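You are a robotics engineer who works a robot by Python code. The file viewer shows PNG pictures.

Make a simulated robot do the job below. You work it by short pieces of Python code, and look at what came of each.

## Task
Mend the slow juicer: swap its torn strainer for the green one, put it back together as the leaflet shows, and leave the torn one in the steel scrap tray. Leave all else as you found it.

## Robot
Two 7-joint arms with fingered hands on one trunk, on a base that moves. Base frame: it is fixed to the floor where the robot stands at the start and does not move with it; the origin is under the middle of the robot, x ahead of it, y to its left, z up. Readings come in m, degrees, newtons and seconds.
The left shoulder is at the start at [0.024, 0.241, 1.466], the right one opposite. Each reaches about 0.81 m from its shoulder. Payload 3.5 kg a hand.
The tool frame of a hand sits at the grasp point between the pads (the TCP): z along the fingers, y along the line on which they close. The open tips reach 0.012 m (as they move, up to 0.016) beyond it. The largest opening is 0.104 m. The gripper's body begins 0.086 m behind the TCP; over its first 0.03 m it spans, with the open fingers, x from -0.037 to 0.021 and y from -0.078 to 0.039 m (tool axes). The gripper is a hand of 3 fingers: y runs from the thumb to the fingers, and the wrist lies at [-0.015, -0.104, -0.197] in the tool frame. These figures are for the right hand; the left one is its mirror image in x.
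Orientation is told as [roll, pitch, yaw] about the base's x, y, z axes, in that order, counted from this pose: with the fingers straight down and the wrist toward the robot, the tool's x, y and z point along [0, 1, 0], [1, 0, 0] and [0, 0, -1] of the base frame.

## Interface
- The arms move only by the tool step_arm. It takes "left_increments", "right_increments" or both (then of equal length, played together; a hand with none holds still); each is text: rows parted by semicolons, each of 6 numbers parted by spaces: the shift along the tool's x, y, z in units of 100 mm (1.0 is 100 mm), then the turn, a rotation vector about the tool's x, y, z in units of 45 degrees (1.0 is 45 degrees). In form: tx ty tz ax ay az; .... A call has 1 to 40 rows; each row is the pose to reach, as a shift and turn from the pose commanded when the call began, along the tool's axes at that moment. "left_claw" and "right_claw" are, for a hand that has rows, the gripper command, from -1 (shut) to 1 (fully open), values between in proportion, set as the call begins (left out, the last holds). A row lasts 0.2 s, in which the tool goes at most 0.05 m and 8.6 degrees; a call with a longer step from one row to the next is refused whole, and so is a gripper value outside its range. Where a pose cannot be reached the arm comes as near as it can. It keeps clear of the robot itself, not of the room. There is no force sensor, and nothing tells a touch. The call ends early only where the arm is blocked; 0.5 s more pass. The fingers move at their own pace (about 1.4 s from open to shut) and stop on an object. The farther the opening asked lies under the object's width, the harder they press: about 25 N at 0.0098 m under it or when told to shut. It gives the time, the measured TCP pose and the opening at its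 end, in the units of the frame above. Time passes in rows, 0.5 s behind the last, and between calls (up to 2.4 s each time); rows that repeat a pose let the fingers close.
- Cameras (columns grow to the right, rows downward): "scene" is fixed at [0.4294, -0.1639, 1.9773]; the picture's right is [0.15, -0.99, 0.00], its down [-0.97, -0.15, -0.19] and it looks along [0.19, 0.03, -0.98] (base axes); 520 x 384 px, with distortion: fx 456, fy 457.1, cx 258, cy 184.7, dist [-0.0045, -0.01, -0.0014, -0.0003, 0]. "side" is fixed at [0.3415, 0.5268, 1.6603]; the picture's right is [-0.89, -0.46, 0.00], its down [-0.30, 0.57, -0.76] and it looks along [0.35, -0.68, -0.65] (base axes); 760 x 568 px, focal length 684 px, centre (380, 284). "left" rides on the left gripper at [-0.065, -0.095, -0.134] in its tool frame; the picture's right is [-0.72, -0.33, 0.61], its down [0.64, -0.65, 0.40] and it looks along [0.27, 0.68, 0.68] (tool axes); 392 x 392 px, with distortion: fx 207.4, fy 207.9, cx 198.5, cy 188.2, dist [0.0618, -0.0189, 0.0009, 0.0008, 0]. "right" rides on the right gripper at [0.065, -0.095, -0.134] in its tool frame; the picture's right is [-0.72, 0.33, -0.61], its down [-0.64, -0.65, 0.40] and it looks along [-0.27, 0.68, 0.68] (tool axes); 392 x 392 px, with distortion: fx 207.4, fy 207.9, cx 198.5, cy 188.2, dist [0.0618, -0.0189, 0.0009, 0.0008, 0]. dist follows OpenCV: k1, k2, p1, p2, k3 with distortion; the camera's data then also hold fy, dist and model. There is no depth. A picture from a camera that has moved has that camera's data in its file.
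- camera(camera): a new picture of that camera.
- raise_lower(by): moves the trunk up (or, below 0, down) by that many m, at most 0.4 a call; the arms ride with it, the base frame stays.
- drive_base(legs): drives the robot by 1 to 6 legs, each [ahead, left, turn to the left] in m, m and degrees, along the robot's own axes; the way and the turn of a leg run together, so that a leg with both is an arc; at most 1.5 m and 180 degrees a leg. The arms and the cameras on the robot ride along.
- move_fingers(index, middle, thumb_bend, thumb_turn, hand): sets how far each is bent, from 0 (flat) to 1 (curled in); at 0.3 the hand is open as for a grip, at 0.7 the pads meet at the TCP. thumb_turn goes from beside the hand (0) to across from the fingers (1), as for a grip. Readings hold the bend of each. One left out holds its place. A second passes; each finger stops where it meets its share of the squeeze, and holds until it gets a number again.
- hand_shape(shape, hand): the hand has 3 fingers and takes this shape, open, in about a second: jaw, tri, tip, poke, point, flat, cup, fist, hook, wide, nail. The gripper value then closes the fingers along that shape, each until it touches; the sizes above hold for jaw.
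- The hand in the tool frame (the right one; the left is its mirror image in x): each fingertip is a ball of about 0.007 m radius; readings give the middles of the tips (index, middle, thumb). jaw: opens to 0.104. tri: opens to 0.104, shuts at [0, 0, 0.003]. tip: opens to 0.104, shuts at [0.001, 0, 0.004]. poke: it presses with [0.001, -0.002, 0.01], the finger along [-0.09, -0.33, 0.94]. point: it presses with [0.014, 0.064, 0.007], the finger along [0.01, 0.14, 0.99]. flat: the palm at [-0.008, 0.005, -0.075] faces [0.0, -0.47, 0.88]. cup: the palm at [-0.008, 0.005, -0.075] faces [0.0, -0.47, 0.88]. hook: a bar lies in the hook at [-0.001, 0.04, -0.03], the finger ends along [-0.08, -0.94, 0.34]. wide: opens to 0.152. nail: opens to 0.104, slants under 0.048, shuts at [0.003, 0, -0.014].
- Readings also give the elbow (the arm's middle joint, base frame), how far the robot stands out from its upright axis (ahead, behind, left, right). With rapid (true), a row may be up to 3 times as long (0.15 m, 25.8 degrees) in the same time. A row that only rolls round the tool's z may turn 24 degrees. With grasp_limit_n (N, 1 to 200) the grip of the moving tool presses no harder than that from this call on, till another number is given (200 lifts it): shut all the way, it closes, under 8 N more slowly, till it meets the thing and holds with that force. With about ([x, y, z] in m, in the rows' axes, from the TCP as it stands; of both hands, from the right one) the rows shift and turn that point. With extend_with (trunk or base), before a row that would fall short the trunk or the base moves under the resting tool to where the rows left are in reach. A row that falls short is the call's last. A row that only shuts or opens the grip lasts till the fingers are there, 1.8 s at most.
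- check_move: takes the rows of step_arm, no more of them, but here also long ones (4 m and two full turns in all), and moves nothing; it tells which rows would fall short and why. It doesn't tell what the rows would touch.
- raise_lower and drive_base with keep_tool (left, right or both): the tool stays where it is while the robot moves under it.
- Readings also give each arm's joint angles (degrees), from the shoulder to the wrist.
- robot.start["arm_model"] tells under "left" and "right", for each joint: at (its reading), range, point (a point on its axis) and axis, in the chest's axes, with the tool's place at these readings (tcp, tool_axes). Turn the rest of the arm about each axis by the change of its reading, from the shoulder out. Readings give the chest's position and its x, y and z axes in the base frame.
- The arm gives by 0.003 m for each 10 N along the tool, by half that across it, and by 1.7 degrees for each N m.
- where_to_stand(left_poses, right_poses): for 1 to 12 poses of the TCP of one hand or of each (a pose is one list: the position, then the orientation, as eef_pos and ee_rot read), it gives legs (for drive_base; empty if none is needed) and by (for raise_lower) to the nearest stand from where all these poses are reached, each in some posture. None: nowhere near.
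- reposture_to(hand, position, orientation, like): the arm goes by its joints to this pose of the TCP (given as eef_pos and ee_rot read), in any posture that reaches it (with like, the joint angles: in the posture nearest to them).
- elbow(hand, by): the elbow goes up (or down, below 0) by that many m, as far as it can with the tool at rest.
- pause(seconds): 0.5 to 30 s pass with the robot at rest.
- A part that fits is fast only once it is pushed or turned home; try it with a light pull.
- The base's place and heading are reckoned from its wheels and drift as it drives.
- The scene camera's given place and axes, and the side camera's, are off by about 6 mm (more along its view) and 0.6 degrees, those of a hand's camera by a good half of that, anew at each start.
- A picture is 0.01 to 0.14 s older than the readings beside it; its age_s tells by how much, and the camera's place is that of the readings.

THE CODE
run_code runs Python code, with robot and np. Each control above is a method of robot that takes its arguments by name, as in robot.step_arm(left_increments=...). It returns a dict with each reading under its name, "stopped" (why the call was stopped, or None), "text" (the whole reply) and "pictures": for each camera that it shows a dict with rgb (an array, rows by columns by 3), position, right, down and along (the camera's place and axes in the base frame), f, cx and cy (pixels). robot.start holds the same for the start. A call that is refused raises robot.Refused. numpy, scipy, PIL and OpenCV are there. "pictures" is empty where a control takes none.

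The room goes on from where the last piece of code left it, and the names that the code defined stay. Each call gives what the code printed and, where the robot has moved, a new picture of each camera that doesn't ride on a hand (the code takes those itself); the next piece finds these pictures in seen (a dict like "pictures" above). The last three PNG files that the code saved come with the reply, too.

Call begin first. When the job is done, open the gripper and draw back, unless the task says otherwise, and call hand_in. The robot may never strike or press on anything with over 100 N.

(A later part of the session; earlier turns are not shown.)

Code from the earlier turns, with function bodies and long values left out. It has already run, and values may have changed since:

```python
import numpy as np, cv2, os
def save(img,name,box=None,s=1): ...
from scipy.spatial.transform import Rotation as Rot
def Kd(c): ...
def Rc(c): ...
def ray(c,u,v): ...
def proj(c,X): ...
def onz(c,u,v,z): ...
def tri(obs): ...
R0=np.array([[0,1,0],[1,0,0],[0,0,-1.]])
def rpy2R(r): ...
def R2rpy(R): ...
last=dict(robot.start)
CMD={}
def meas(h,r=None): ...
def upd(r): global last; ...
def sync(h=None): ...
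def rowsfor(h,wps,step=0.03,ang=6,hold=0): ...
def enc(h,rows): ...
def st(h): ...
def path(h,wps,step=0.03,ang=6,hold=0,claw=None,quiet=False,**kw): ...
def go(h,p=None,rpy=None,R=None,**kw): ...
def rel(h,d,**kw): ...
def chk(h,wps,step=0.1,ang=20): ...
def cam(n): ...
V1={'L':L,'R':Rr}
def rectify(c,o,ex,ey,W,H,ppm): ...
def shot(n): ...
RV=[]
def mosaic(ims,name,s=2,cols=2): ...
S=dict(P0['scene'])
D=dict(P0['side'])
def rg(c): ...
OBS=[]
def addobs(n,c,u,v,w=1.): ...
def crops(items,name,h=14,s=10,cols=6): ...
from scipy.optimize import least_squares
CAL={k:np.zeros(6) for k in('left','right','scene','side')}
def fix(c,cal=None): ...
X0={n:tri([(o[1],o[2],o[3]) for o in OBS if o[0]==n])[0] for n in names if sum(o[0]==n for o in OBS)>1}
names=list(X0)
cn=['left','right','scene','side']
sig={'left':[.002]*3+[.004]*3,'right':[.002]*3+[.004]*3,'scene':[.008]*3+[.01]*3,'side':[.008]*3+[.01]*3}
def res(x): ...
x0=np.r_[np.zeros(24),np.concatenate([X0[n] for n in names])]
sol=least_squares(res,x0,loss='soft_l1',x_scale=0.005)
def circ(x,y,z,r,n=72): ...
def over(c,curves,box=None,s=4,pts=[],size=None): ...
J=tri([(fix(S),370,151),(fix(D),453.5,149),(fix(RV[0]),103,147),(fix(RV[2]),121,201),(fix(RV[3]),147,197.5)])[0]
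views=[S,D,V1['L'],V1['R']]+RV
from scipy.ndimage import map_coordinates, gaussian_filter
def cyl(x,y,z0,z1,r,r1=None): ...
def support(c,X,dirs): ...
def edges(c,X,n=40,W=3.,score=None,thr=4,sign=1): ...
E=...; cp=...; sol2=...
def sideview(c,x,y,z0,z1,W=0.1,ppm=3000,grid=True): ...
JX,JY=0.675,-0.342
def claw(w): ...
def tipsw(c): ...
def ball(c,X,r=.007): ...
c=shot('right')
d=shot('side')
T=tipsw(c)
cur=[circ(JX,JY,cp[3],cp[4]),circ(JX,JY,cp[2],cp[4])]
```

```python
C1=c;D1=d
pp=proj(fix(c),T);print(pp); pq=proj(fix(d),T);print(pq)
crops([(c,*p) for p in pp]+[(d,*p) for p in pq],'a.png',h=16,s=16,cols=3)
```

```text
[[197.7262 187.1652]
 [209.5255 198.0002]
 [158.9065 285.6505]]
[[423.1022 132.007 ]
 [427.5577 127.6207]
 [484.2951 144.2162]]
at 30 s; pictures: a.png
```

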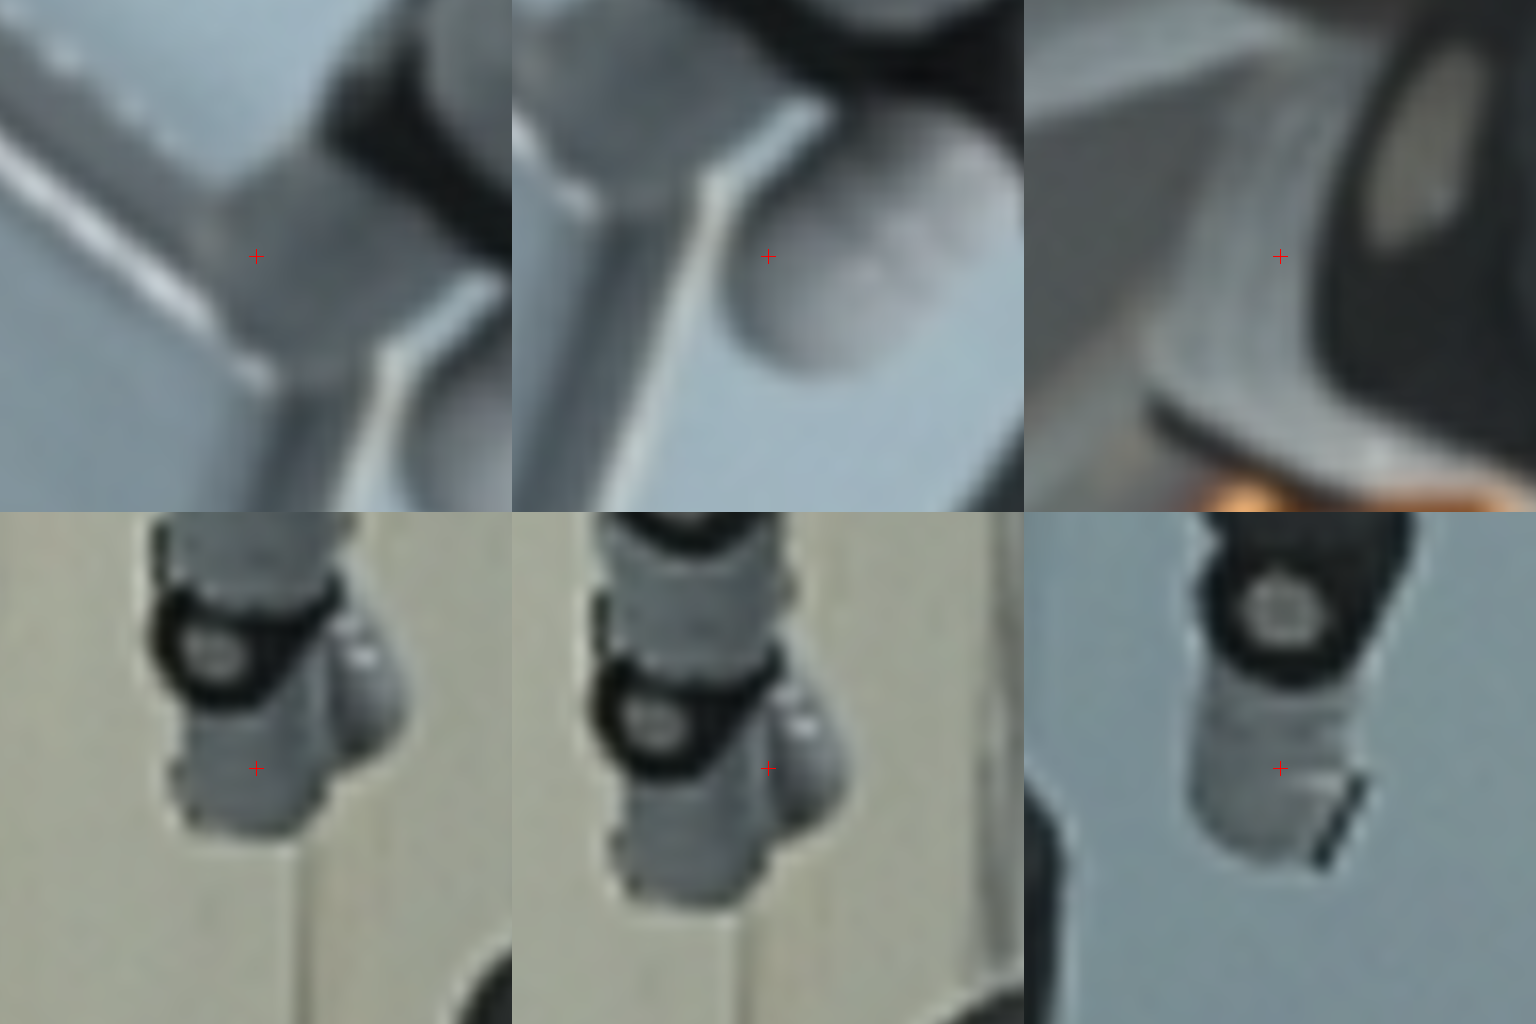

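```python
KN=[(C1,T[0],201.4,188.0),(C1,T[1],213.2,198.8),(D1,T[0],423.0,132.0),(D1,T[2],484.2,144.4)]
hc=[V1['L'],V1['R'],V1['L2'],V1['L3']]+RV+[C1]
hs=np.array([[.002]*3+[.003]*3]*2+[[.0006]*3+[.0015]*3]*(len(hc)-2))
nP=24+3*len(names)
def bundle(x,E):
    cal={k:x[6*i:6*i+6] for i,k in enumerate(cn)};X={n:x[24+3*i:27+3*i] for i,n in enumerate(names)}
    cpp=x[nP:nP+5];he=x[nP+5:].reshape(-1,6);cache={}
    for c,e in zip(hc,he): cache[id(c)]=fix(c,{c['name']:cal[c['name']]+e})
    def g(c):
        if id(c) not in cache: cache[id(c)]=fix(c,cal)
        return cache[id(c)]
    r=[]
    for n,c,u,v,w in OBS:
        if n in X: r.append((proj(g(c),X[n])[0]-[u,v])*w/0.4)
    for c,Xk,u,v in KN: r.append((proj(g(c),Xk)[0]-[u,v])/0.5)
    for c,(d,s) in E: r.append((support(g(c),cyl(*cpp),d)-s)/1.0)
    r.append((he/hs).ravel())
    for k in cn: r.append(cal[k]/sig[k])
    zs=np.array([X[n][2] for n in('FR','BR','legR','legL')]);r.append((zs-zs.mean())/.001)
    return np.concatenate(r)
E2=E+[(C1,edges(C1,cyl(*cp),W=6))]
x=np.r_[sol2.x,np.zeros(6*len(hc))]
sol3=least_squares(bundle,x,args=(E2,),loss='soft_l1',x_scale=0.005,max_nfev=25)
for i,k in enumerate(cn): CAL[k]=sol3.x[6*i:6*i+6];print(k,CAL[k][:3]*1000,np.degrees(CAL[k][3:]))
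cp=sol3.x[nP:nP+5];print(cp,{n:sol3.x[24+3*i:27+3*i] for i,n in enumerate(names) if n in('FR','BR','legR','legL')})
he=sol3.x[nP+5:].reshape(-1,6);print(np.c_[he[:,:3]*1000,np.degrees(he[:,3:])].round(2))
cur=[circ(*cp[:2],cp[3],cp[4]),circ(*cp[:2],cp[2],cp[4])]
mosaic([over(k,cur+([ball(k,t) for t in T] if k is C1 or k is D1 else []),size=500) for k in [C1,D1]+RV],'a.png',1,3)
```

```text
left [ 0.6172 -1.3622  0.0334] [ 0.3086 -0.0853  0.0549]
right [1.6853 0.1694 2.3668] [ 0.0247 -0.1441 -0.1982]
scene [-0.722   4.1946  2.7722] [ 0.5187 -0.1483  0.124 ]
side [-1.2815  5.3001  7.8522] [ 0.0224  0.0501 -0.0535]
[ 0.6744 -0.3419  1.1185  1.1368  0.0263] {'BR': array([ 1.1144, -0.5218,  0.7822]), 'FR': array([ 0.5383, -0.5605,  0.7821]), 'legL': array([ 0.8847, -0.1115,  0.7826]), 'legR': array([ 0.8857, -0.1243,  0.7821])}
[[ 0.09 -0.96 -0.47  0.08 -0.03  0.06]
 [-0.49 -0.98 -1.08 -0.02  0.03  0.02]
 [ 0.11  0.11 -0.09  0.01 -0.02 -0.02]
 [-0.06 -0.14  0.14 -0.01  0.02  0.01]
 [ 0.31  0.15  0.16  0.04 -0.06 -0.02]
 [ 0.11 -0.16 -0.2  -0.02 -0.01 -0.06]
 [ 0.25 -0.24  0.25 -0.06  0.01  0.03]
 [ 0.12  0.93 -0.03  0.05 -0.01  0.01]
 [-1.93 -0.19  0.06 -0.01  0.05  0.  ]]
at 30 s; pictures: a.png
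```

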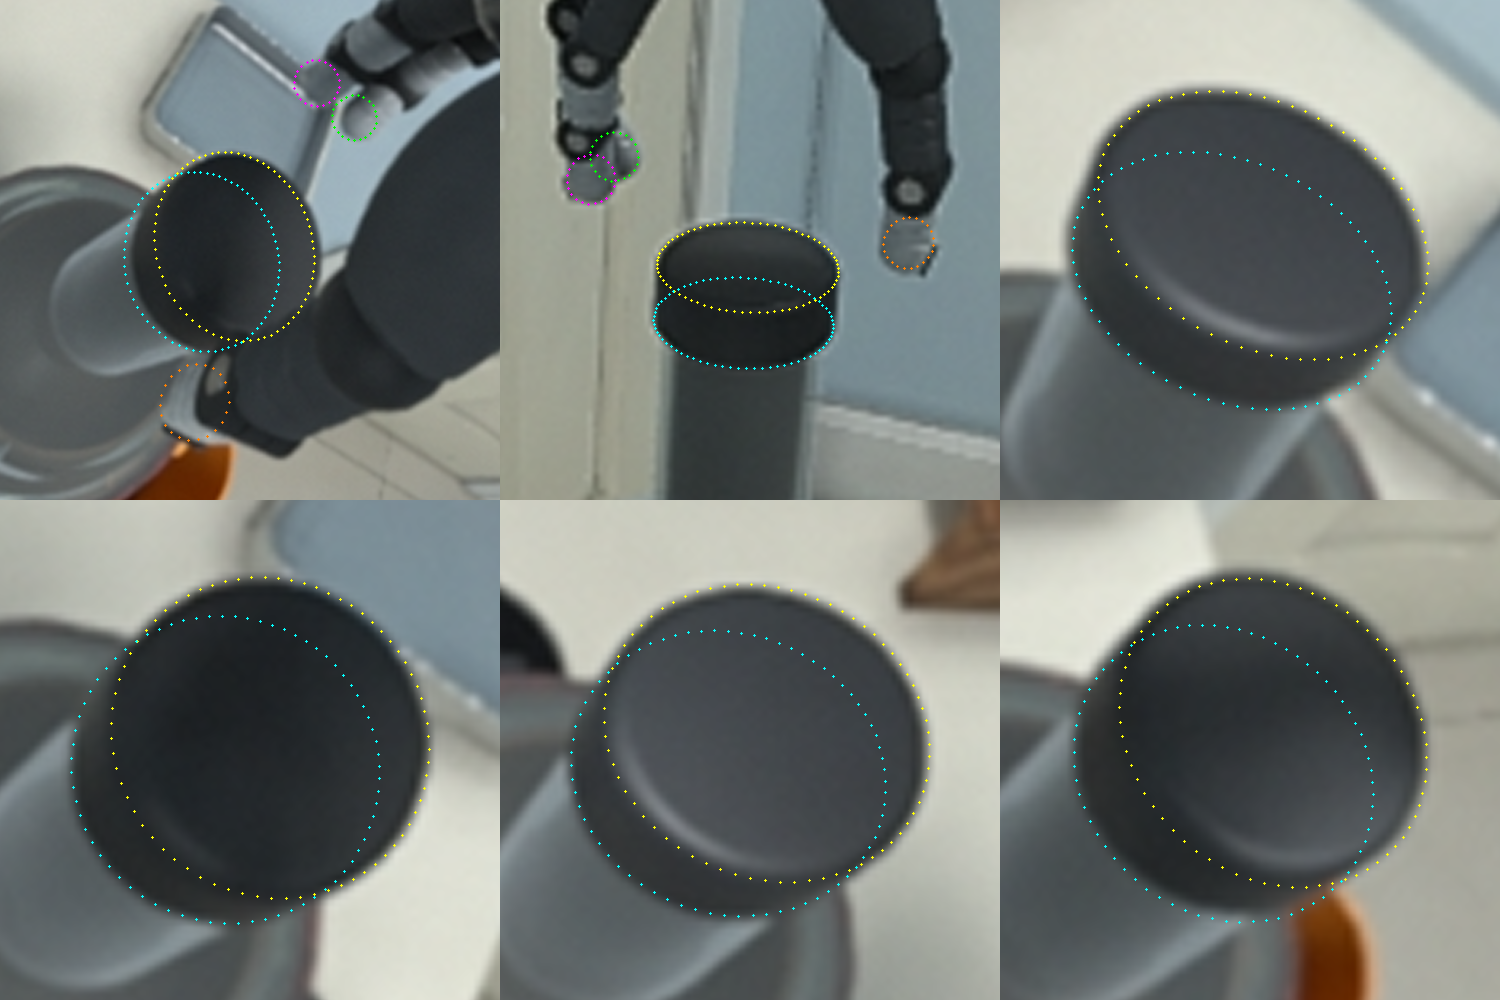

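```python
CAL['right'][0]=0.0003
JX,JY,ZT=0.6745,-0.342,0.782
def grip(h,cl,lim=None,n=6):
    kw={} if lim is None else {'grasp_limit_n':lim}
    path(h,[CMD[h]],hold=n,claw=cl,**kw); print('   tips',last[h+'_fingertips'])
go('right',[JX+.0005,JY+.0015,1.130],[0,0,0],step=.01,hold=2)
grip('right',-1,12)
c=shot('right');d=shot('side');T=tipsw(c);print(T)
cur=[circ(JX,JY,cp[3],cp[4]),circ(JX,JY,cp[2],cp[4])]
mosaic([over(c,cur+[ball(c,t) for t in T],size=780),over(d,cur+[ball(d,t) for t in T],size=780)],'a.png',1,2)
```

```text
right t 31.0 pos [0.6732, -0.3393, 1.1316] rot [0.0, -0.4, 0.1] w 0.081 bend [0.39, 0.4, 0.38, 0.99] q [-53.0, 129.1, 44.1, 121.1, 58.5, -51.5, 82.1]
   err mm [-1.8  1.2  1.6] deg [ 0.  -0.4  0.1]
right t 34.2 pos [0.6734, -0.3395, 1.1319] rot [0.1, -0.3, -0.1] w 0.0435 bend [0.53, 0.53, 0.54, 1.0] q [-53.0, 129.1, 44.1, 121.1, 58.3, -51.5, 82.1]
   err mm [-1.6  1.   1.9] deg [ 0.1 -0.3 -0.1]
   tips [[0.0057, 0.0281, 0.0034], [-0.0108, 0.0287, 0.0038], [0.0, -0.0313, 0.0022]]
[[ 0.7015 -0.3338  1.1287]
 [ 0.7021 -0.3503  1.1282]
 [ 0.6421 -0.3394  1.1295]]
at 34 s; pictures: scene, side, a.png
```

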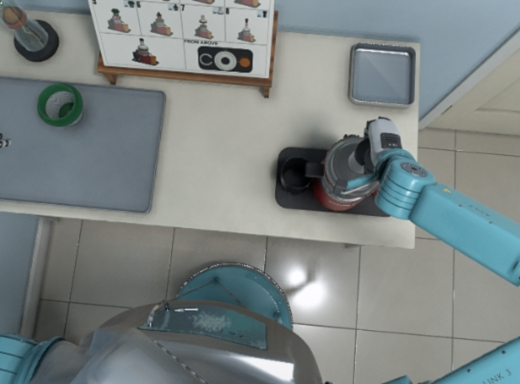

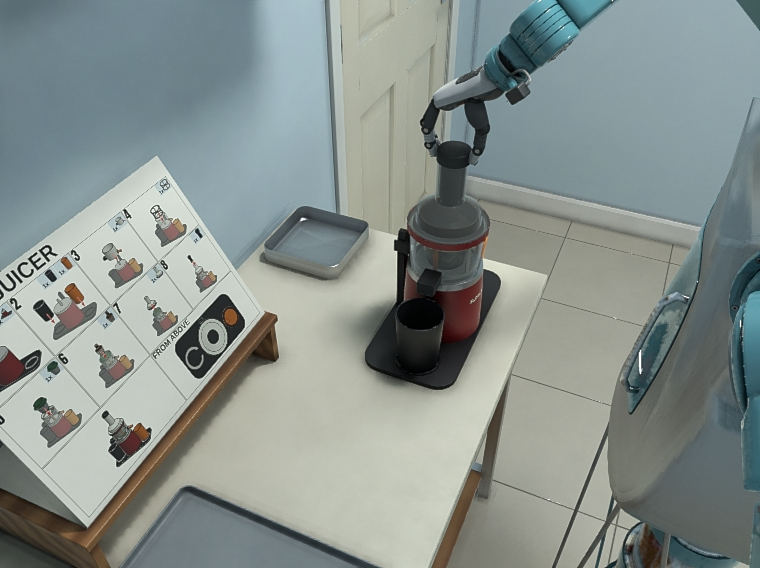

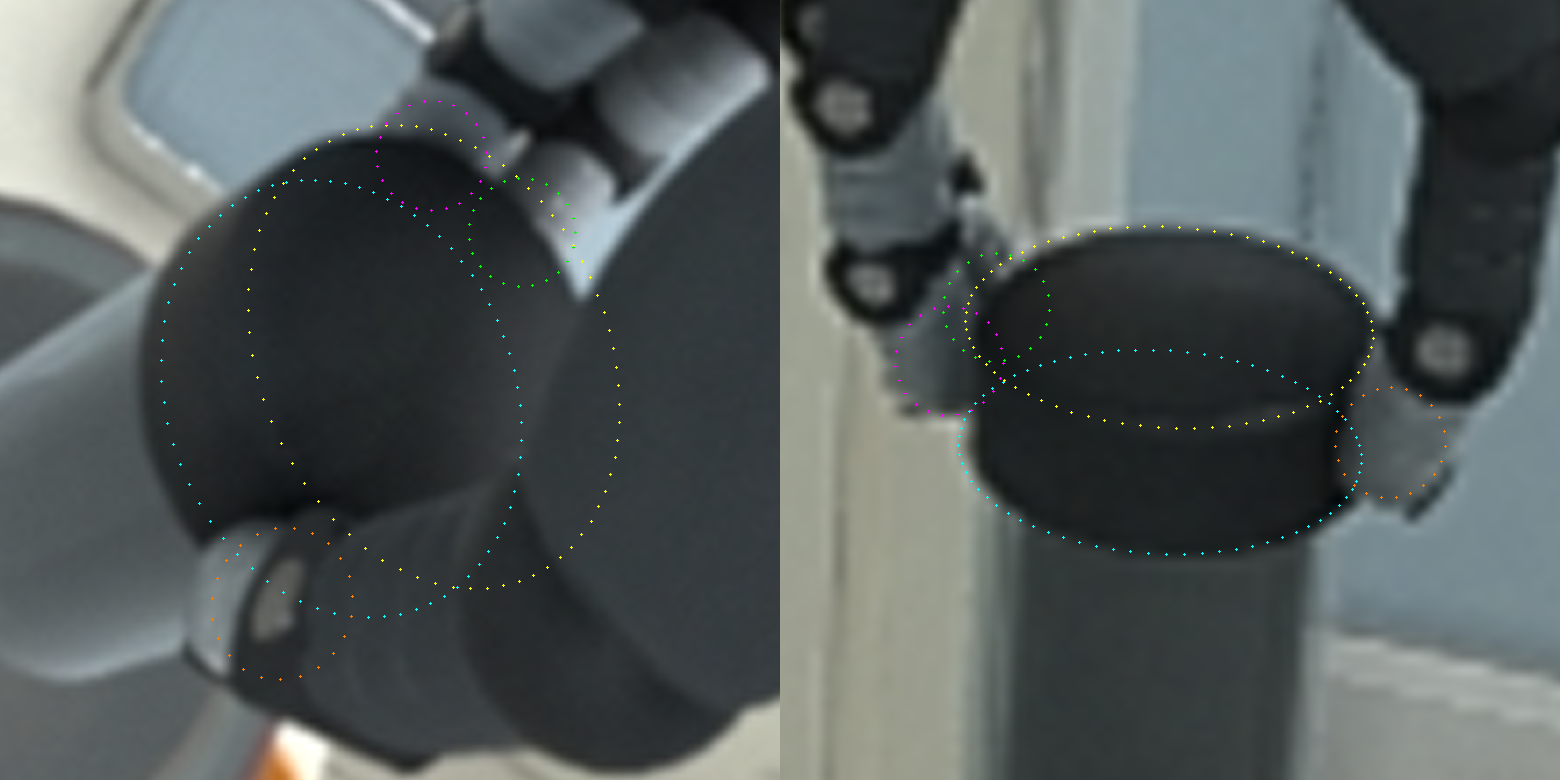

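```python
C2=c
for k in RV+[C1,C2]:
    p,R=k['tool'];print(R.T@(k['position']-p),(Rc(k)@R).ravel().round(4))
for i in range(2):
    k=shot('right');print(k['tool'][0],k['position'])
```

```text
[ 0.0658 -0.0966 -0.1336] [-0.7193  0.3268 -0.6131 -0.6416 -0.6508  0.406  -0.2662  0.6854  0.6777]
[ 0.0654 -0.0962 -0.1325] [-0.7182  0.3266 -0.6145 -0.642  -0.6514  0.4042 -0.2682  0.6849  0.6776]
[ 0.0648 -0.0959 -0.1337] [-0.7194  0.3264 -0.6132 -0.6402 -0.6541  0.4029 -0.2695  0.6824  0.6795]
[ 0.0658 -0.0947 -0.135 ] [-0.7204  0.3242 -0.6131 -0.6395 -0.6528  0.4062 -0.2686  0.6847  0.6776]
[ 0.0636 -0.0955 -0.1352] [-0.719   0.3279 -0.6129 -0.6413 -0.6531  0.4028 -0.2682  0.6825  0.6799]
[ 0.0641 -0.0949 -0.1326] [-0.7173  0.3282 -0.6147 -0.6436 -0.65    0.404  -0.2671  0.6854  0.6774]
[ 0.6734 -0.3395  1.1319] [ 0.5779 -0.2755  1.2641]
[ 0.6734 -0.3395  1.1319] [ 0.5779 -0.2755  1.2641]
at 34 s; pictures: none, as the robot has not moved
```

```python
CAL['right'][0]=0.0015
def orth(M): u,_,v=np.linalg.svd(M);return u@v
MR={'right':orth(np.mean([Rc(k)@k['tool'][1] for k in RV+[C1,C2]],0))}
MR['left']=np.diag([-1,1,1])@MR['right']@np.diag([-1,1,1]);MP={'right':np.array([.065,-.095,-.134]),'left':np.array([-.065,-.095,-.134])}
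print(MR['left'])
def shot(n):
    r=robot.camera(camera=n); c=dict(r['pictures'][n]); c['name']=n
    if n in('left','right'):
        p,R=meas(n); R2=MR[n].T@Rc(c); R2=R2.T; Rm=orth(R+R2); p2=c['position']-Rm@MP[n]; pm=(p+p2)/2
        c['tool']=(pm,Rm); c['tips']=np.array(last[n+'_fingertips'])
        c['position']=pm+Rm@MP[n]; c['right'],c['down'],c['along']=MR[n]@Rm.T
    return c
PUSH_IN=CMD['right'][0].copy()
C2=shot('right');print(C2['tool'][0])
rel('right',[0,0,.02],step=.005)
c=shot('right');d=shot('side');T=tipsw(c)
cur=[circ(JX,JY,cp[3]+.02,cp[4]),circ(JX,JY,cp[2]+.02,cp[4]),circ(JX,JY,1.0,.069)]
mosaic([over(c,cur+[ball(c,t) for t in T],size=780),over(d,cur+[ball(d,t) for t in T],size=780)],'a.png',1,2)
```

```text
[[-0.7189 -0.3267  0.6136]
 [ 0.6414 -0.652   0.4043]
 [ 0.268   0.6842  0.6783]]
[ 0.6735 -0.3399  1.1312]
right t 35.4 pos [0.6737, -0.3396, 1.1511] rot [0.1, -0.3, -0.1] w 0.0434 bend [0.53, 0.53, 0.54, 1.0] q [-49.9, 129.0, 44.5, 121.2, 62.5, -52.4, 79.6]
   err mm [-1.3  0.9  1.1] deg [ 0.1 -0.3 -0.1]
at 35 s; pictures: scene, side, a.png
```

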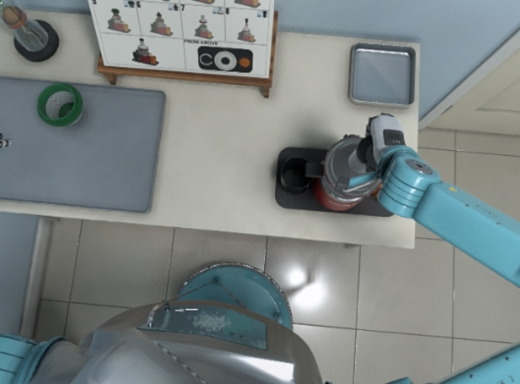

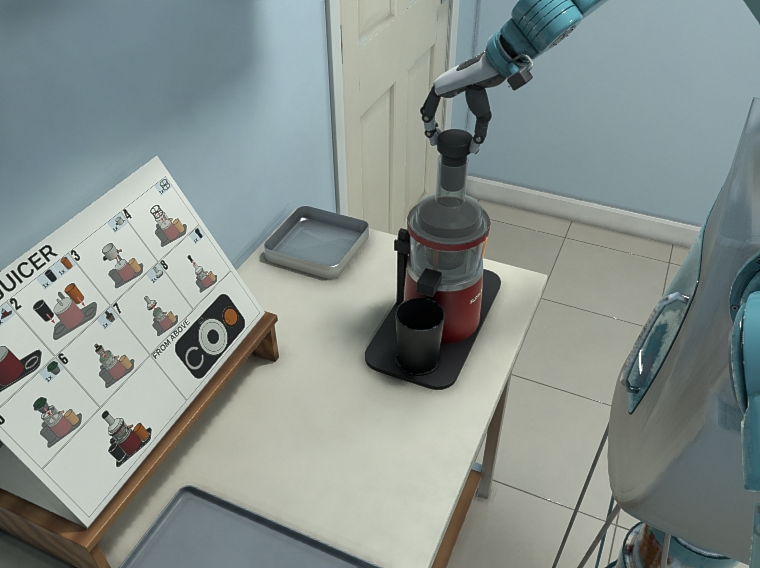

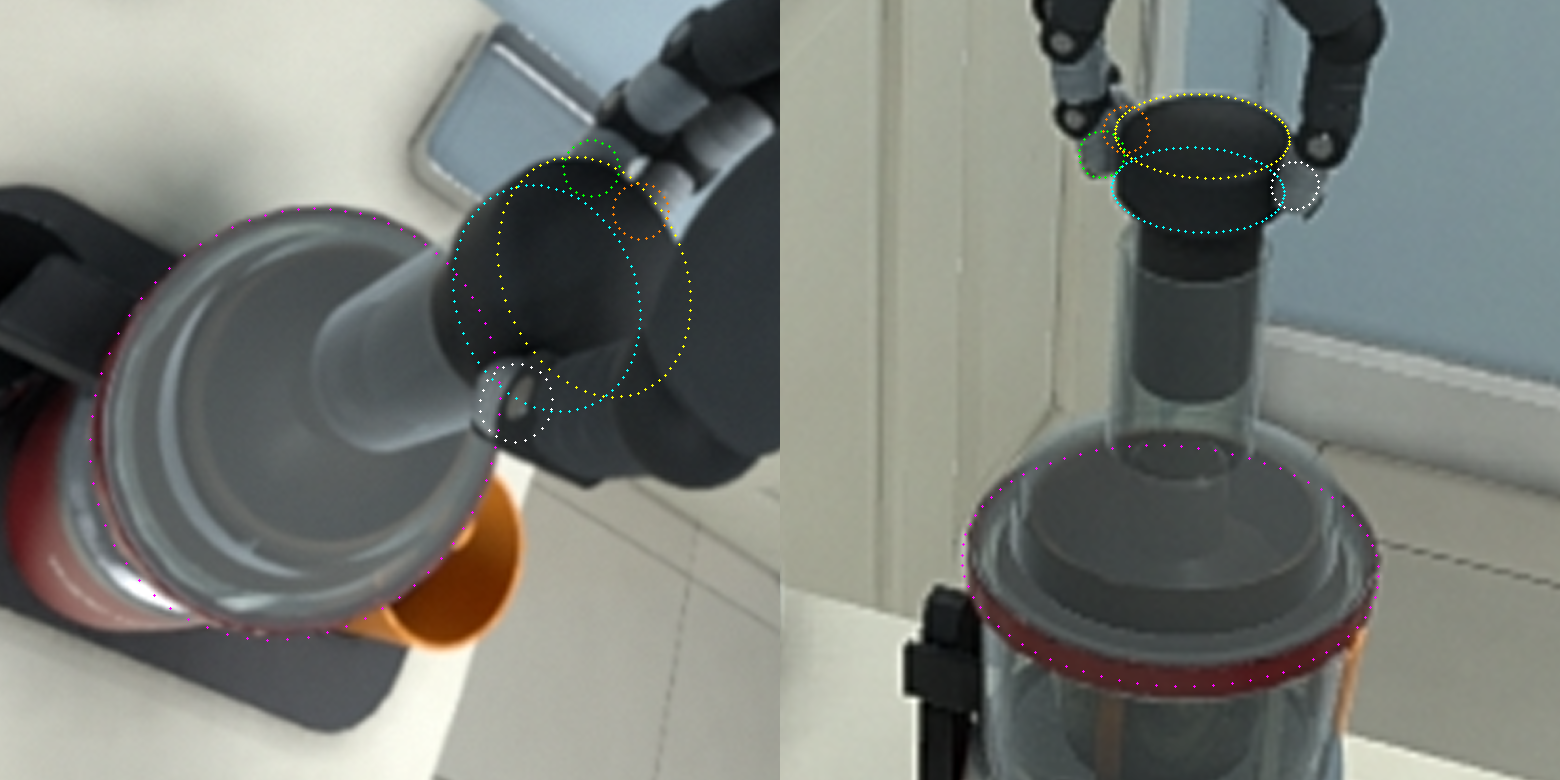

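```python
rel('right',[0,0,.075],step=.01,hold=2)
c=shot('right');d=shot('side');T=tipsw(c);dz=c['tool'][0][2]-C2['tool'][0][2];print(dz)
cur=[circ(JX,JY,cp[3]+dz,cp[4]),circ(JX,JY,cp[2]+dz,cp[4]),circ(JX,JY,1.05+dz,.0195),circ(JX,JY,cp[2],.024)]
mosaic([over(c,cur,size=780),over(d,cur,size=780)],'a.png',1,2)
PH=c
```

```text
right t 37.4 pos [0.6743, -0.3396, 1.226] rot [-0.1, 0.1, 0.1] w 0.0434 bend [0.53, 0.53, 0.54, 1.0] q [-39.6, 129.2, 47.2, 118.7, 78.8, -56.6, 68.4]
   err mm [-0.7  0.9  1. ] deg [-0.1  0.1  0.1]
0.09466810552911875
at 37 s; pictures: scene, side, a.png
```

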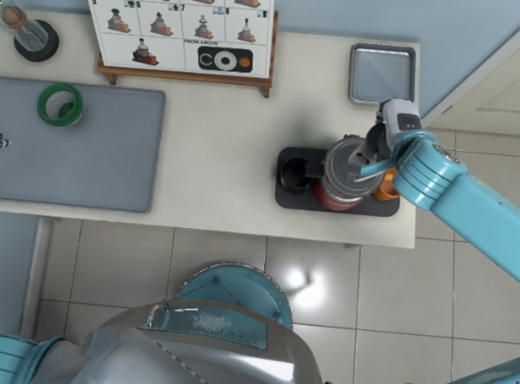

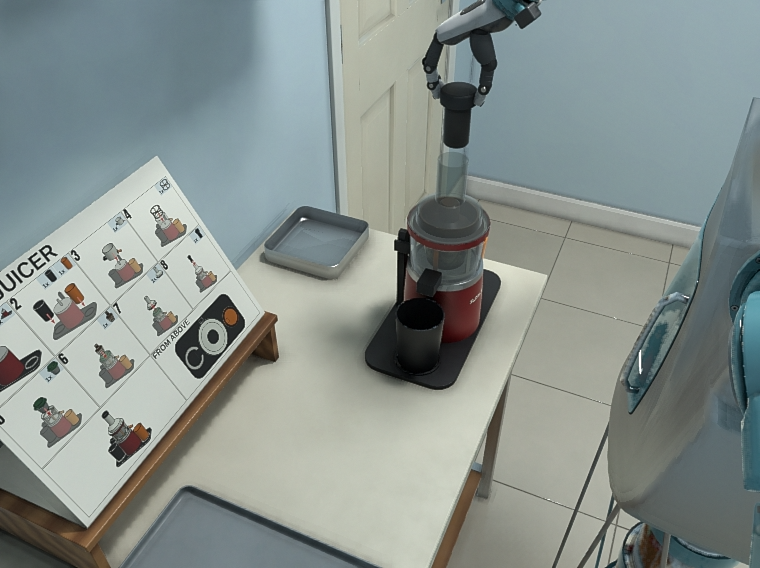

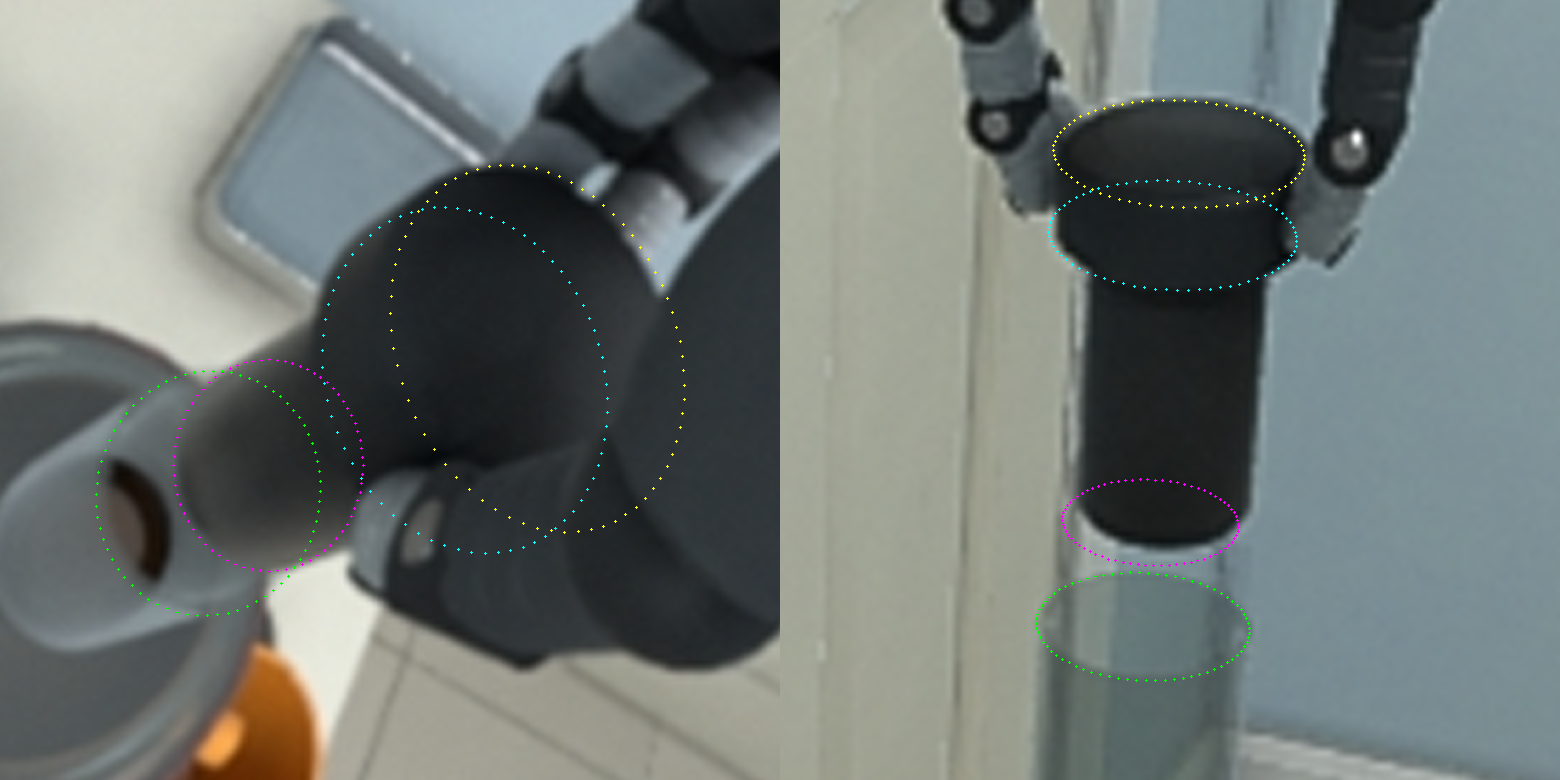

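```python
PP_=np.array([0.77,-0.08])
Rp=rpy2R([0,-2,0])
wps=[([0.72,-0.15,1.226],Rp),([*PP_,1.1],Rp),([*PP_,0.875],Rp)]
chk('right',wps)
path('right',wps,step=.02,hold=2)
c=shot('right');d=shot('side');x,y,z=c['tool'][0]
cur=[circ(x,y-.002,z+.006,cp[4]),circ(x,y-.002,z-.0767,.019),circ(x,y-.002,ZT,.019)]
mosaic([over(c,cur,size=780),over(d,cur,size=780)],'a.png',1,2)
```

```text
right hand would fall short: row 2, 3, 4, 5, 6, 7 (row 2: joint 1, 2 at its end (1 is at the shoulder); short by 0.061 m and 0.0 degrees; another posture of the arm reaches the last pose; with extend_with the robot looks for a place from which the rows are in reach)
right fingertips at the last pose, as now bent (base frame): [[0.798, -0.073, 0.873], [0.798, -0.09, 0.873], [0.737, -0.079, 0.872]]
right t 39.4 pos [0.7051, -0.2063, 1.229] rot [0.4, -1.5, 0.0] w 0.0434 bend [0.53, 0.53, 0.54, 1.0] q [-65.8, 146.7, 78.6, 108.2, 69.6, -74.9, 79.1]
   err mm [ -64.9 -126.3  354. ] deg [0.4 0.5 0. ]
at 39 s; pictures: scene, side, a.png
```

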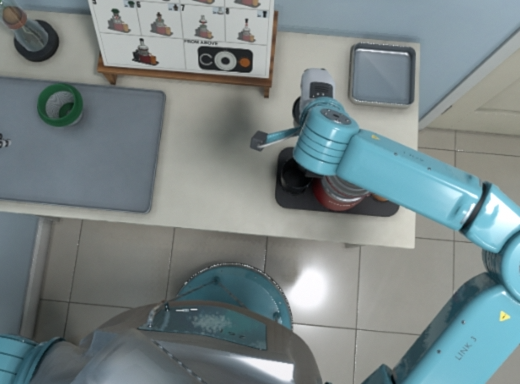

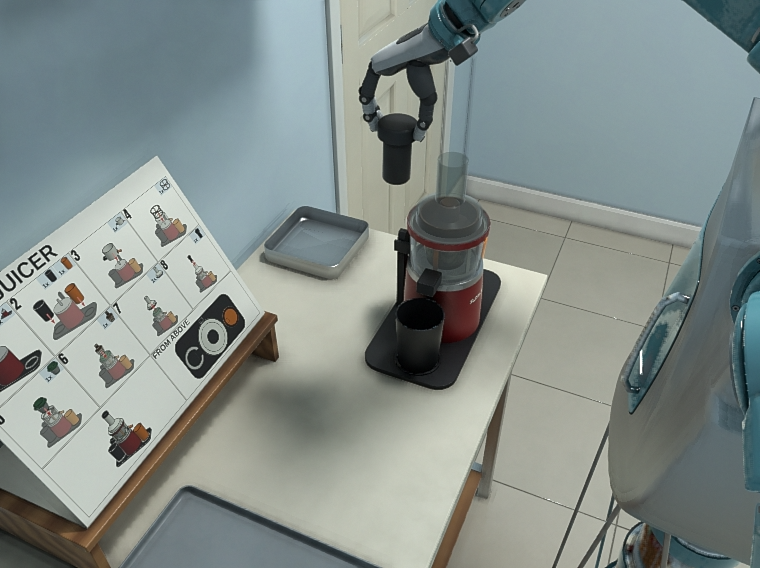

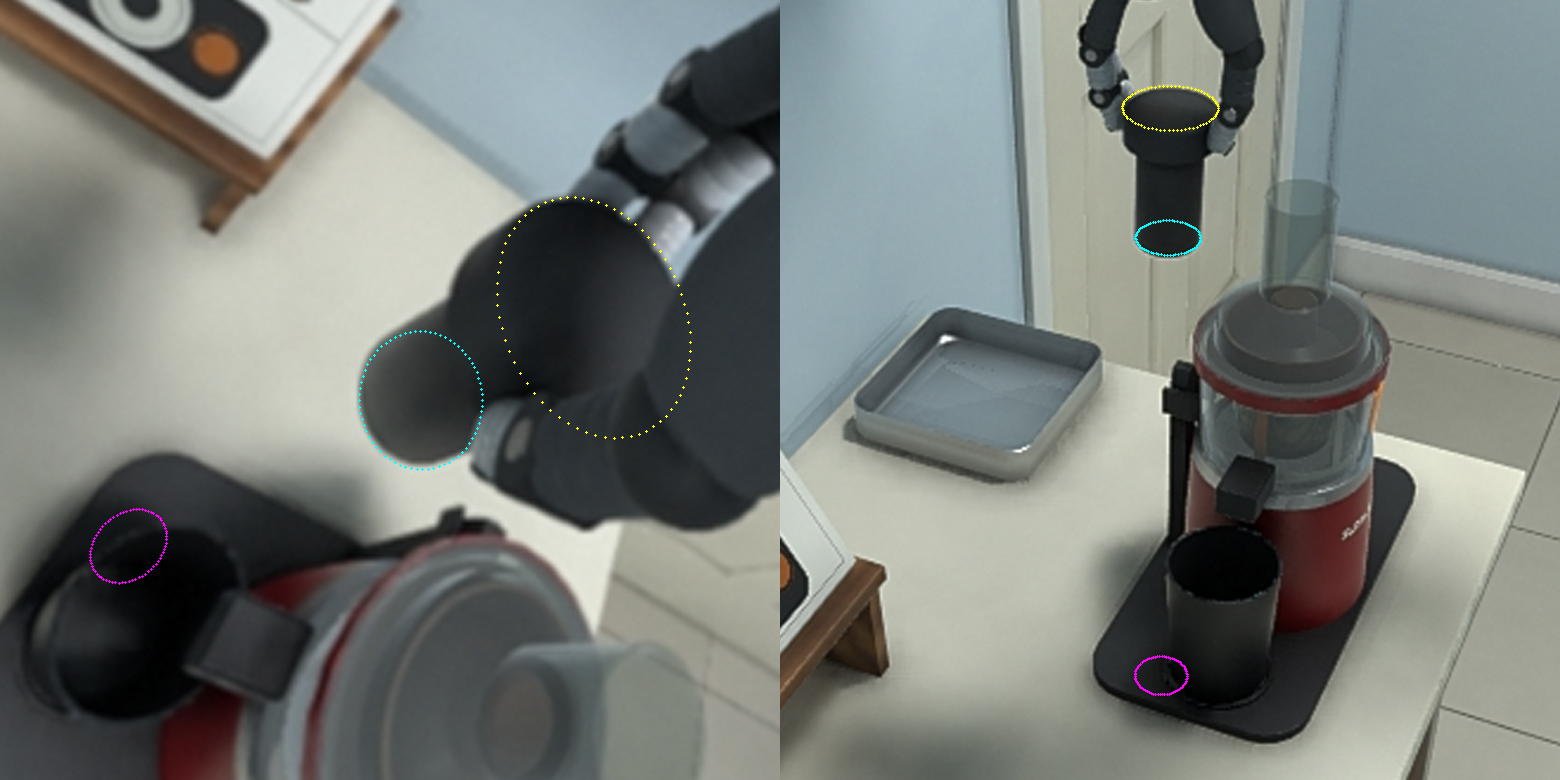

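```python
print(last['text'][:400])
print(robot.check_move(right_increments='0 0 0 0 0 0')['text'])
def path(h,wps,step=0.03,ang=6,hold=0,claw=None,quiet=False,check=True,**kw):
    rows=rowsfor(h,wps,step,ang,hold)
    if check and len(rows)>hold+1:
        cr=rowsfor(h,wps,max(step,.03),ang)
        if len(cr)>40: cr=rowsfor(h,wps,.06,12)
        t=robot.check_move(**{h+'_increments':enc(h,cr)})['text']
        if 'every row is in reach' not in t: print(t); raise RuntimeError('not in reach')
    for i in range(0,len(rows),40):
        ch=rows[i:i+40]
        a={h+'_increments':enc(h,ch)}
        if claw is not None: a[h+'_claw']=claw
        r=upd(robot.step_arm(**a,**kw))
        pm,Rm=meas(h)
        e=pm-ch[-1][0]; ea=np.degrees(Rot.from_matrix(Rm@ch[-1][1].T).as_rotvec())
        if r['stopped'] or np.linalg.norm(e)>.012:
            print('STOPPED',r['stopped'],e); print(r['text'][:700]); sync(h); raise RuntimeError('stopped')
        CMD[h]=ch[-1]
    if not quiet: st(h); print('   err mm',(e*1000).round(1),'deg',ea.round(1),'elbow',last[h+'_elbow'])
    return True
sync('right');print(last['right_elbow'],last['chest position'])
r=upd(robot.elbow(hand='right',by=-0.15));print(r['text'])
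```

```text
t: 39.4
left_eef_pos: [0.551, 0.4207, 1.0218]
left_ee_rot: [0.1, 0.0, -0.1]
left_width: 0.1036
left_shape: jaw
left_bend: [0.3, 0.3, 0.3, 0.97]
left_fingertips: [[-0.0056, 0.0583, 0.0027], [0.011, 0.0594, 0.004], [-0.0003, -0.0589, 0.0021]]
left_joint angles: [-25.6, 51.2, 35.2, 109.9, 61.1, -64.6, -4.8]
left_elbow: [0.1727, 0.3892, 1.1759]
right_eef_pos: [0.7051, -0.2063, 1.229]
right_ee_rot: [0.
every row is in reach
right fingertips at the last pose, as now bent (base frame): [[0.732, -0.199, 1.224], [0.733, -0.217, 1.224], [0.672, -0.207, 1.223]]
[0.4824, -0.4798, 1.4386] [0.2135, -0.0956, 1.3456]
t: 39.9
left_eef_pos: [0.5513, 0.4206, 1.0216]
left_ee_rot: [0.1, 0.0, -0.1]
left_width: 0.1036
left_shape: jaw
left_bend: [0.3, 0.3, 0.3, 0.97]
left_fingertips: [[-0.0056, 0.0583, 0.0027], [0.011, 0.0594, 0.004], [-0.0003, -0.0589, 0.0021]]
left_joint angles: [-25.6, 51.2, 35.2, 109.9, 61.1, -64.6, -4.8]
left_elbow: [0.1727, 0.3892, 1.1759]
right_eef_pos: [0.7054, -0.2064, 1.2287]
right_ee_rot: [0.4, -1.5, 0.1]
right_width: 0.0435
right_shape: jaw
right_bend: [0.53, 0.53, 0.54, 1.0]
right_fingertips: [[0.0063, 0.0278, 0.0038], [-0.0108, 0.0287, 0.0038], [0.0, -0.0313, 0.0022]]
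right_joint angles: [-65.7, 146.7, 78.5, 108.3, 69.6, -74.9, 79.1]
right_elbow: [0.4835, -0.4758, 1.4371]
right hand out of reach, approached as far as the arm can: row 1
trunk travel left (down, up): [-0.44, 0.314]
robot x, y, heading: [0.1973, -0.095, -0.2]
stands out: [0.57, 0.24, 0.58, 0.447]
chest position: [0.2139, -0.0956, 1.3456]
chest axes: [[0.9991, -0.0022, -0.0435], [0.0022, 1.0, 0.0], [0.0435, -0.0001, 0.9991]]
at 40 s; pictures: scene, side
```

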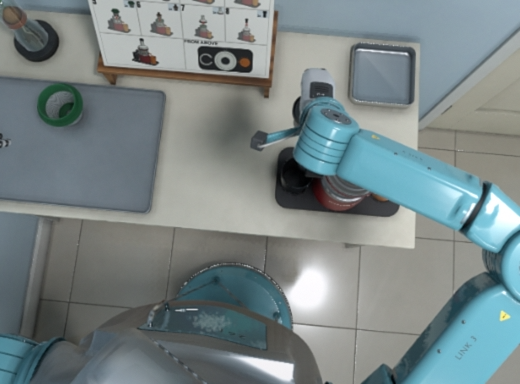

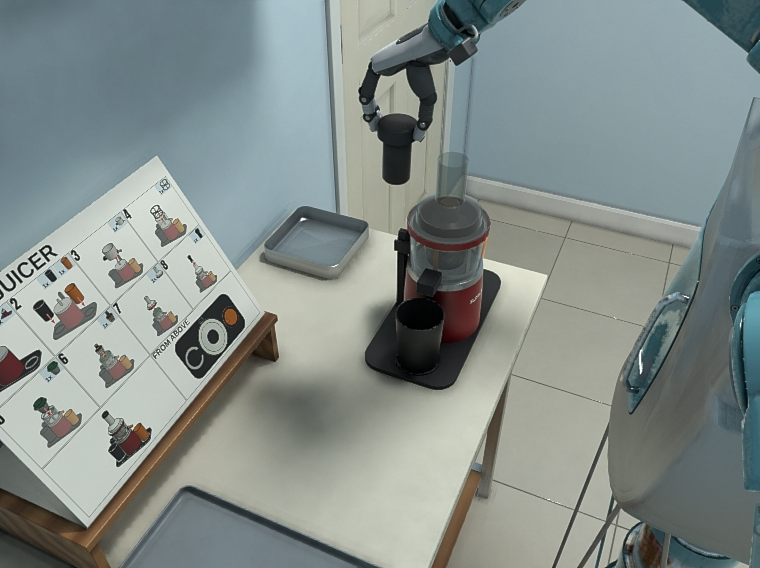

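```python
AM=robot.start['arm_model']
def fk(h,q,chest=None):
    m=AM[h];R=np.eye(3);t=np.zeros(3);pts=[]
    for i in range(7):
        a=np.array(m['axis'][i]);a/=np.linalg.norm(a);p=np.array(m['point'][i]);pts.append(R@p+t)
        Ri=Rot.from_rotvec(a*np.radians(q[i]-m['at'][i])).as_matrix()
        t=t+R@(p-Ri@p);R=R@Ri
    cpn,Cx=chest or (np.array(last['chest position']),np.array(last['chest axes']).T)
    return cpn+Cx@(R@np.array(m['tcp'])+t),Cx@R@orth(np.array(m['tool_axes']).T),np.array([cpn+Cx@p for p in pts])
print(fk('right',last['right_joint angles'])[0],fk('right',last['right_joint angles'])[2][3])
def ik(h,p,R,q0,chest=None,w=0.002):
    lim=np.array(AM[h]['range']);q0=np.clip(q0,lim[:,0]+1.01,lim[:,1]-1.01)
    def f(q):
        pp,RR,_=fk(h,q,chest);return np.r_[(pp-p)*100,Rot.from_matrix(RR@R.T).as_rotvec()*30,(q-q0)*w]
    s=least_squares(f,q0,bounds=(lim[:,0]+1,lim[:,1]-1));return s.x,np.linalg.norm(s.fun[:6])
ch0=(np.array(last['chest position']),np.array(last['chest axes']).T)
chH=(np.array([0.2016,-0.0953,1.4655]),np.array([[1.0,-0.0023,-0.0097],[0.0023,1.0,-0.0002],[0.0097,0.0001,1.0]]).T)
for nm,chs in(('now',ch0),('high',chH)):
    print(nm)
    for p in ([.675,-.342,1.23],[.675,-.342,1.0],[.77,-.08,.86],[.63,.04,.9],[.62,-.1,.87],[.78,.07,.86],[.58,-.52,1.23],[.85,-.42,.9]):
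        q,e=ik('right',np.array(p),R0,[50,50,-40,100,50,-70,30],chs);print(p,q.round(0),round(e,2),fk('right',q,chs)[2][3].round(2))
```

```text
[ 0.7042 -0.2056  1.2301] [ 0.4836 -0.4787  1.4388]
now
[0.675, -0.342, 1.23] [  67.   48.  -40.  118.   55. -103.   48.] 0.0 [ 0.44 -0.55  1.27]
[0.675, -0.342, 1.0] [ 35.  48. -46. 113.  28. -74.  49.] 0.0 [ 0.37 -0.55  1.17]
[0.77, -0.08, 0.86] [ 51. -11. -65.  33.   9. -48.  59.] 0.0 [ 0.46 -0.26  1.16]
[0.63, 0.04, 0.9] [ 42. -15. -74.  62.  -2. -77.  75.] 0.0 [ 0.42 -0.23  1.13]
[0.62, -0.1, 0.87] [ 30.  10. -67.  89.  -5. -77.  68.] 0.0 [ 0.38 -0.36  1.08]
[0.78, 0.07, 0.86] [ 58. -22. -90.  26.  22. -45.  76.] 7.2 [ 0.46 -0.2   1.19]
[0.58, -0.52, 1.23] [  21.   59.   22.  124.   66. -106.   20.] 0.0 [ 0.3  -0.6   1.22]
[0.85, -0.42, 0.9] [ 58.  19. -46.  27.  48. -36.   1.] 0.01 [ 0.48 -0.42  1.19]
high
[0.675, -0.342, 1.23] [ 48.  49. -44. 117.  41. -87.  48.] 0.0 [ 0.39 -0.55  1.34]
[0.675, -0.342, 1.0] [ 25.  39. -48.  93.  18. -56.  47.] 0.0 [ 0.34 -0.51  1.25]
[0.77, -0.08, 0.86] [ 46. -16. -77.  11.   7. -26.  72.] 6.4 [ 0.43 -0.23  1.27]
[0.63, 0.04, 0.9] [ 40. -22. -90.  30.   3. -50.  89.] 2.18 [ 0.39 -0.2   1.26]
[0.62, -0.1, 0.87] [ 26.  -0. -68.  54. -13. -51.  76.] 0.0 [ 0.36 -0.31  1.2 ]
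[0.78, 0.07, 0.86] [ 47. -22. -90.  17.  10. -33.  83.] 13.47 [ 0.42 -0.2   1.28]
[0.58, -0.52, 1.23] [ 45.  97. -55. 124.  65. -47.  39.] 0.0 [ 0.22 -0.64  1.49]
[0.85, -0.42, 0.9] [ 51.  12. -51.  11.  58. -18.  -8.] 6.2 [ 0.46 -0.38  1.29]
at 40 s; pictures: none, as the robot has not moved
```

```python
sync('right')
path('right',[([0.66,-0.28,1.245],Rp),([0.585,-0.52,1.24],Rp)],step=.025)
r=upd(robot.elbow(hand='right',by=-0.3));st('right');print(last['right_elbow'],r['stopped'],[l for l in r['text'].split('\n') if 'reach' in l])
```

```text
right t 43.4 pos [0.583, -0.5196, 1.2392] rot [0.0, -2.0, 0.1] w 0.0443 bend [0.54, 0.53, 0.53, 1.0] q [-33.2, 82.4, 58.7, 124.4, 79.2, -77.9, 28.3]
   err mm [-2.   0.4 -0.8] deg [ 0.  -0.   0.1] elbow [0.238, -0.6398, 1.3216]
right t 45.6 pos [0.5831, -0.52, 1.2393] rot [-0.2, -2.2, 0.0] w 0.0443 bend [0.54, 0.54, 0.53, 1.0] q [28.2, 50.1, 22.9, 124.7, 58.8, -114.7, 14.3]
[0.3378, -0.5742, 1.1897] None ['right hand out of reach, approached as far as the arm can: row 1']
at 46 s; pictures: scene, side
```

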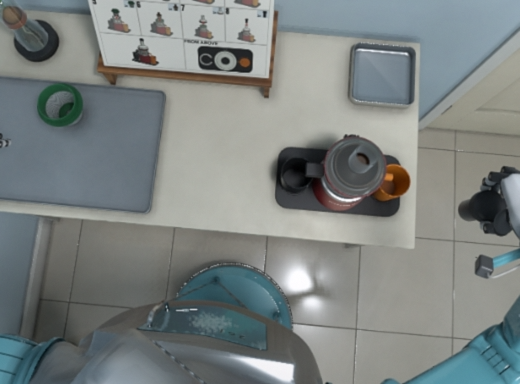

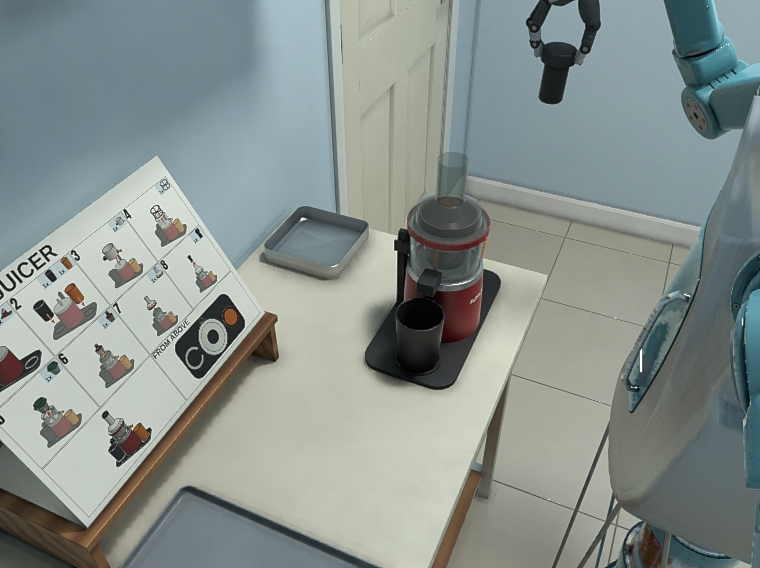

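```python
c=shot('right');d=shot('side');x,y,z=c['tool'][0];T=tipsw(c);print(c['tips'])
cur=[circ(x,y-.002,z+.006,cp[4]),circ(x,y-.002,z-.012,cp[4]),circ(x,y-.002,z-.0767,.019)]
mosaic([over(c,cur,size=780),over(d,cur,size=780)],'a.png',1,2)
```

```text
[[ 0.0063  0.0278  0.0038]
 [-0.0108  0.0287  0.0038]
 [ 0.0005 -0.0331  0.0027]]
at 46 s; pictures: a.png
```

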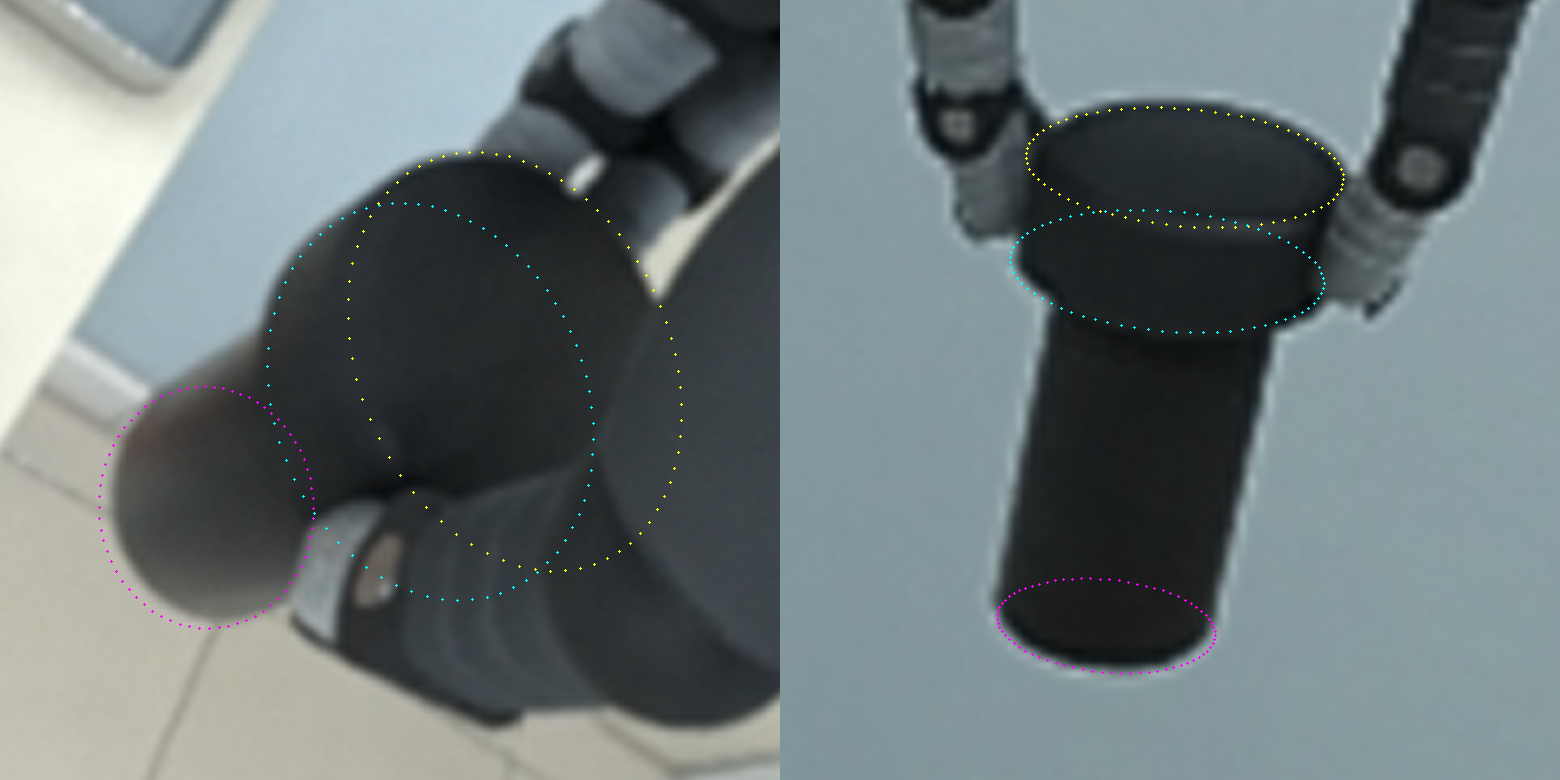

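```python
CMD['right']=c['tool']
PP_=np.array([0.76,-0.09])
wps=[([0.68,-0.40,1.235],Rp),([0.72,-0.2,1.225],Rp),([*PP_,1.1],Rp),([*PP_,0.875],Rp)]
path('right',wps,step=.025,hold=2)
c=shot('right');d=shot('side');x,y,z=c['tool'][0]
cur=[circ(x,y-.002,z+.006,cp[4]),circ(x,y-.002,z-.076,.019),circ(x,y-.002,ZT,.019)]
mosaic([over(c,cur,size=780),over(d,cur,size=780)],'a.png',1,2)
```

```text
right t 52.5 pos [0.7594, -0.0919, 0.8772] rot [-0.1, -1.7, 0.0] w 0.0442 bend [0.54, 0.53, 0.53, 1.0] q [51.9, -1.7, -74.2, 50.7, 11.9, -55.9, 67.0]
   err mm [-0.6 -1.9  2.2] deg [-0.1  0.3 -0. ] elbow [0.4664, -0.3014, 1.1579]
at 53 s; pictures: scene, side, a.png
```

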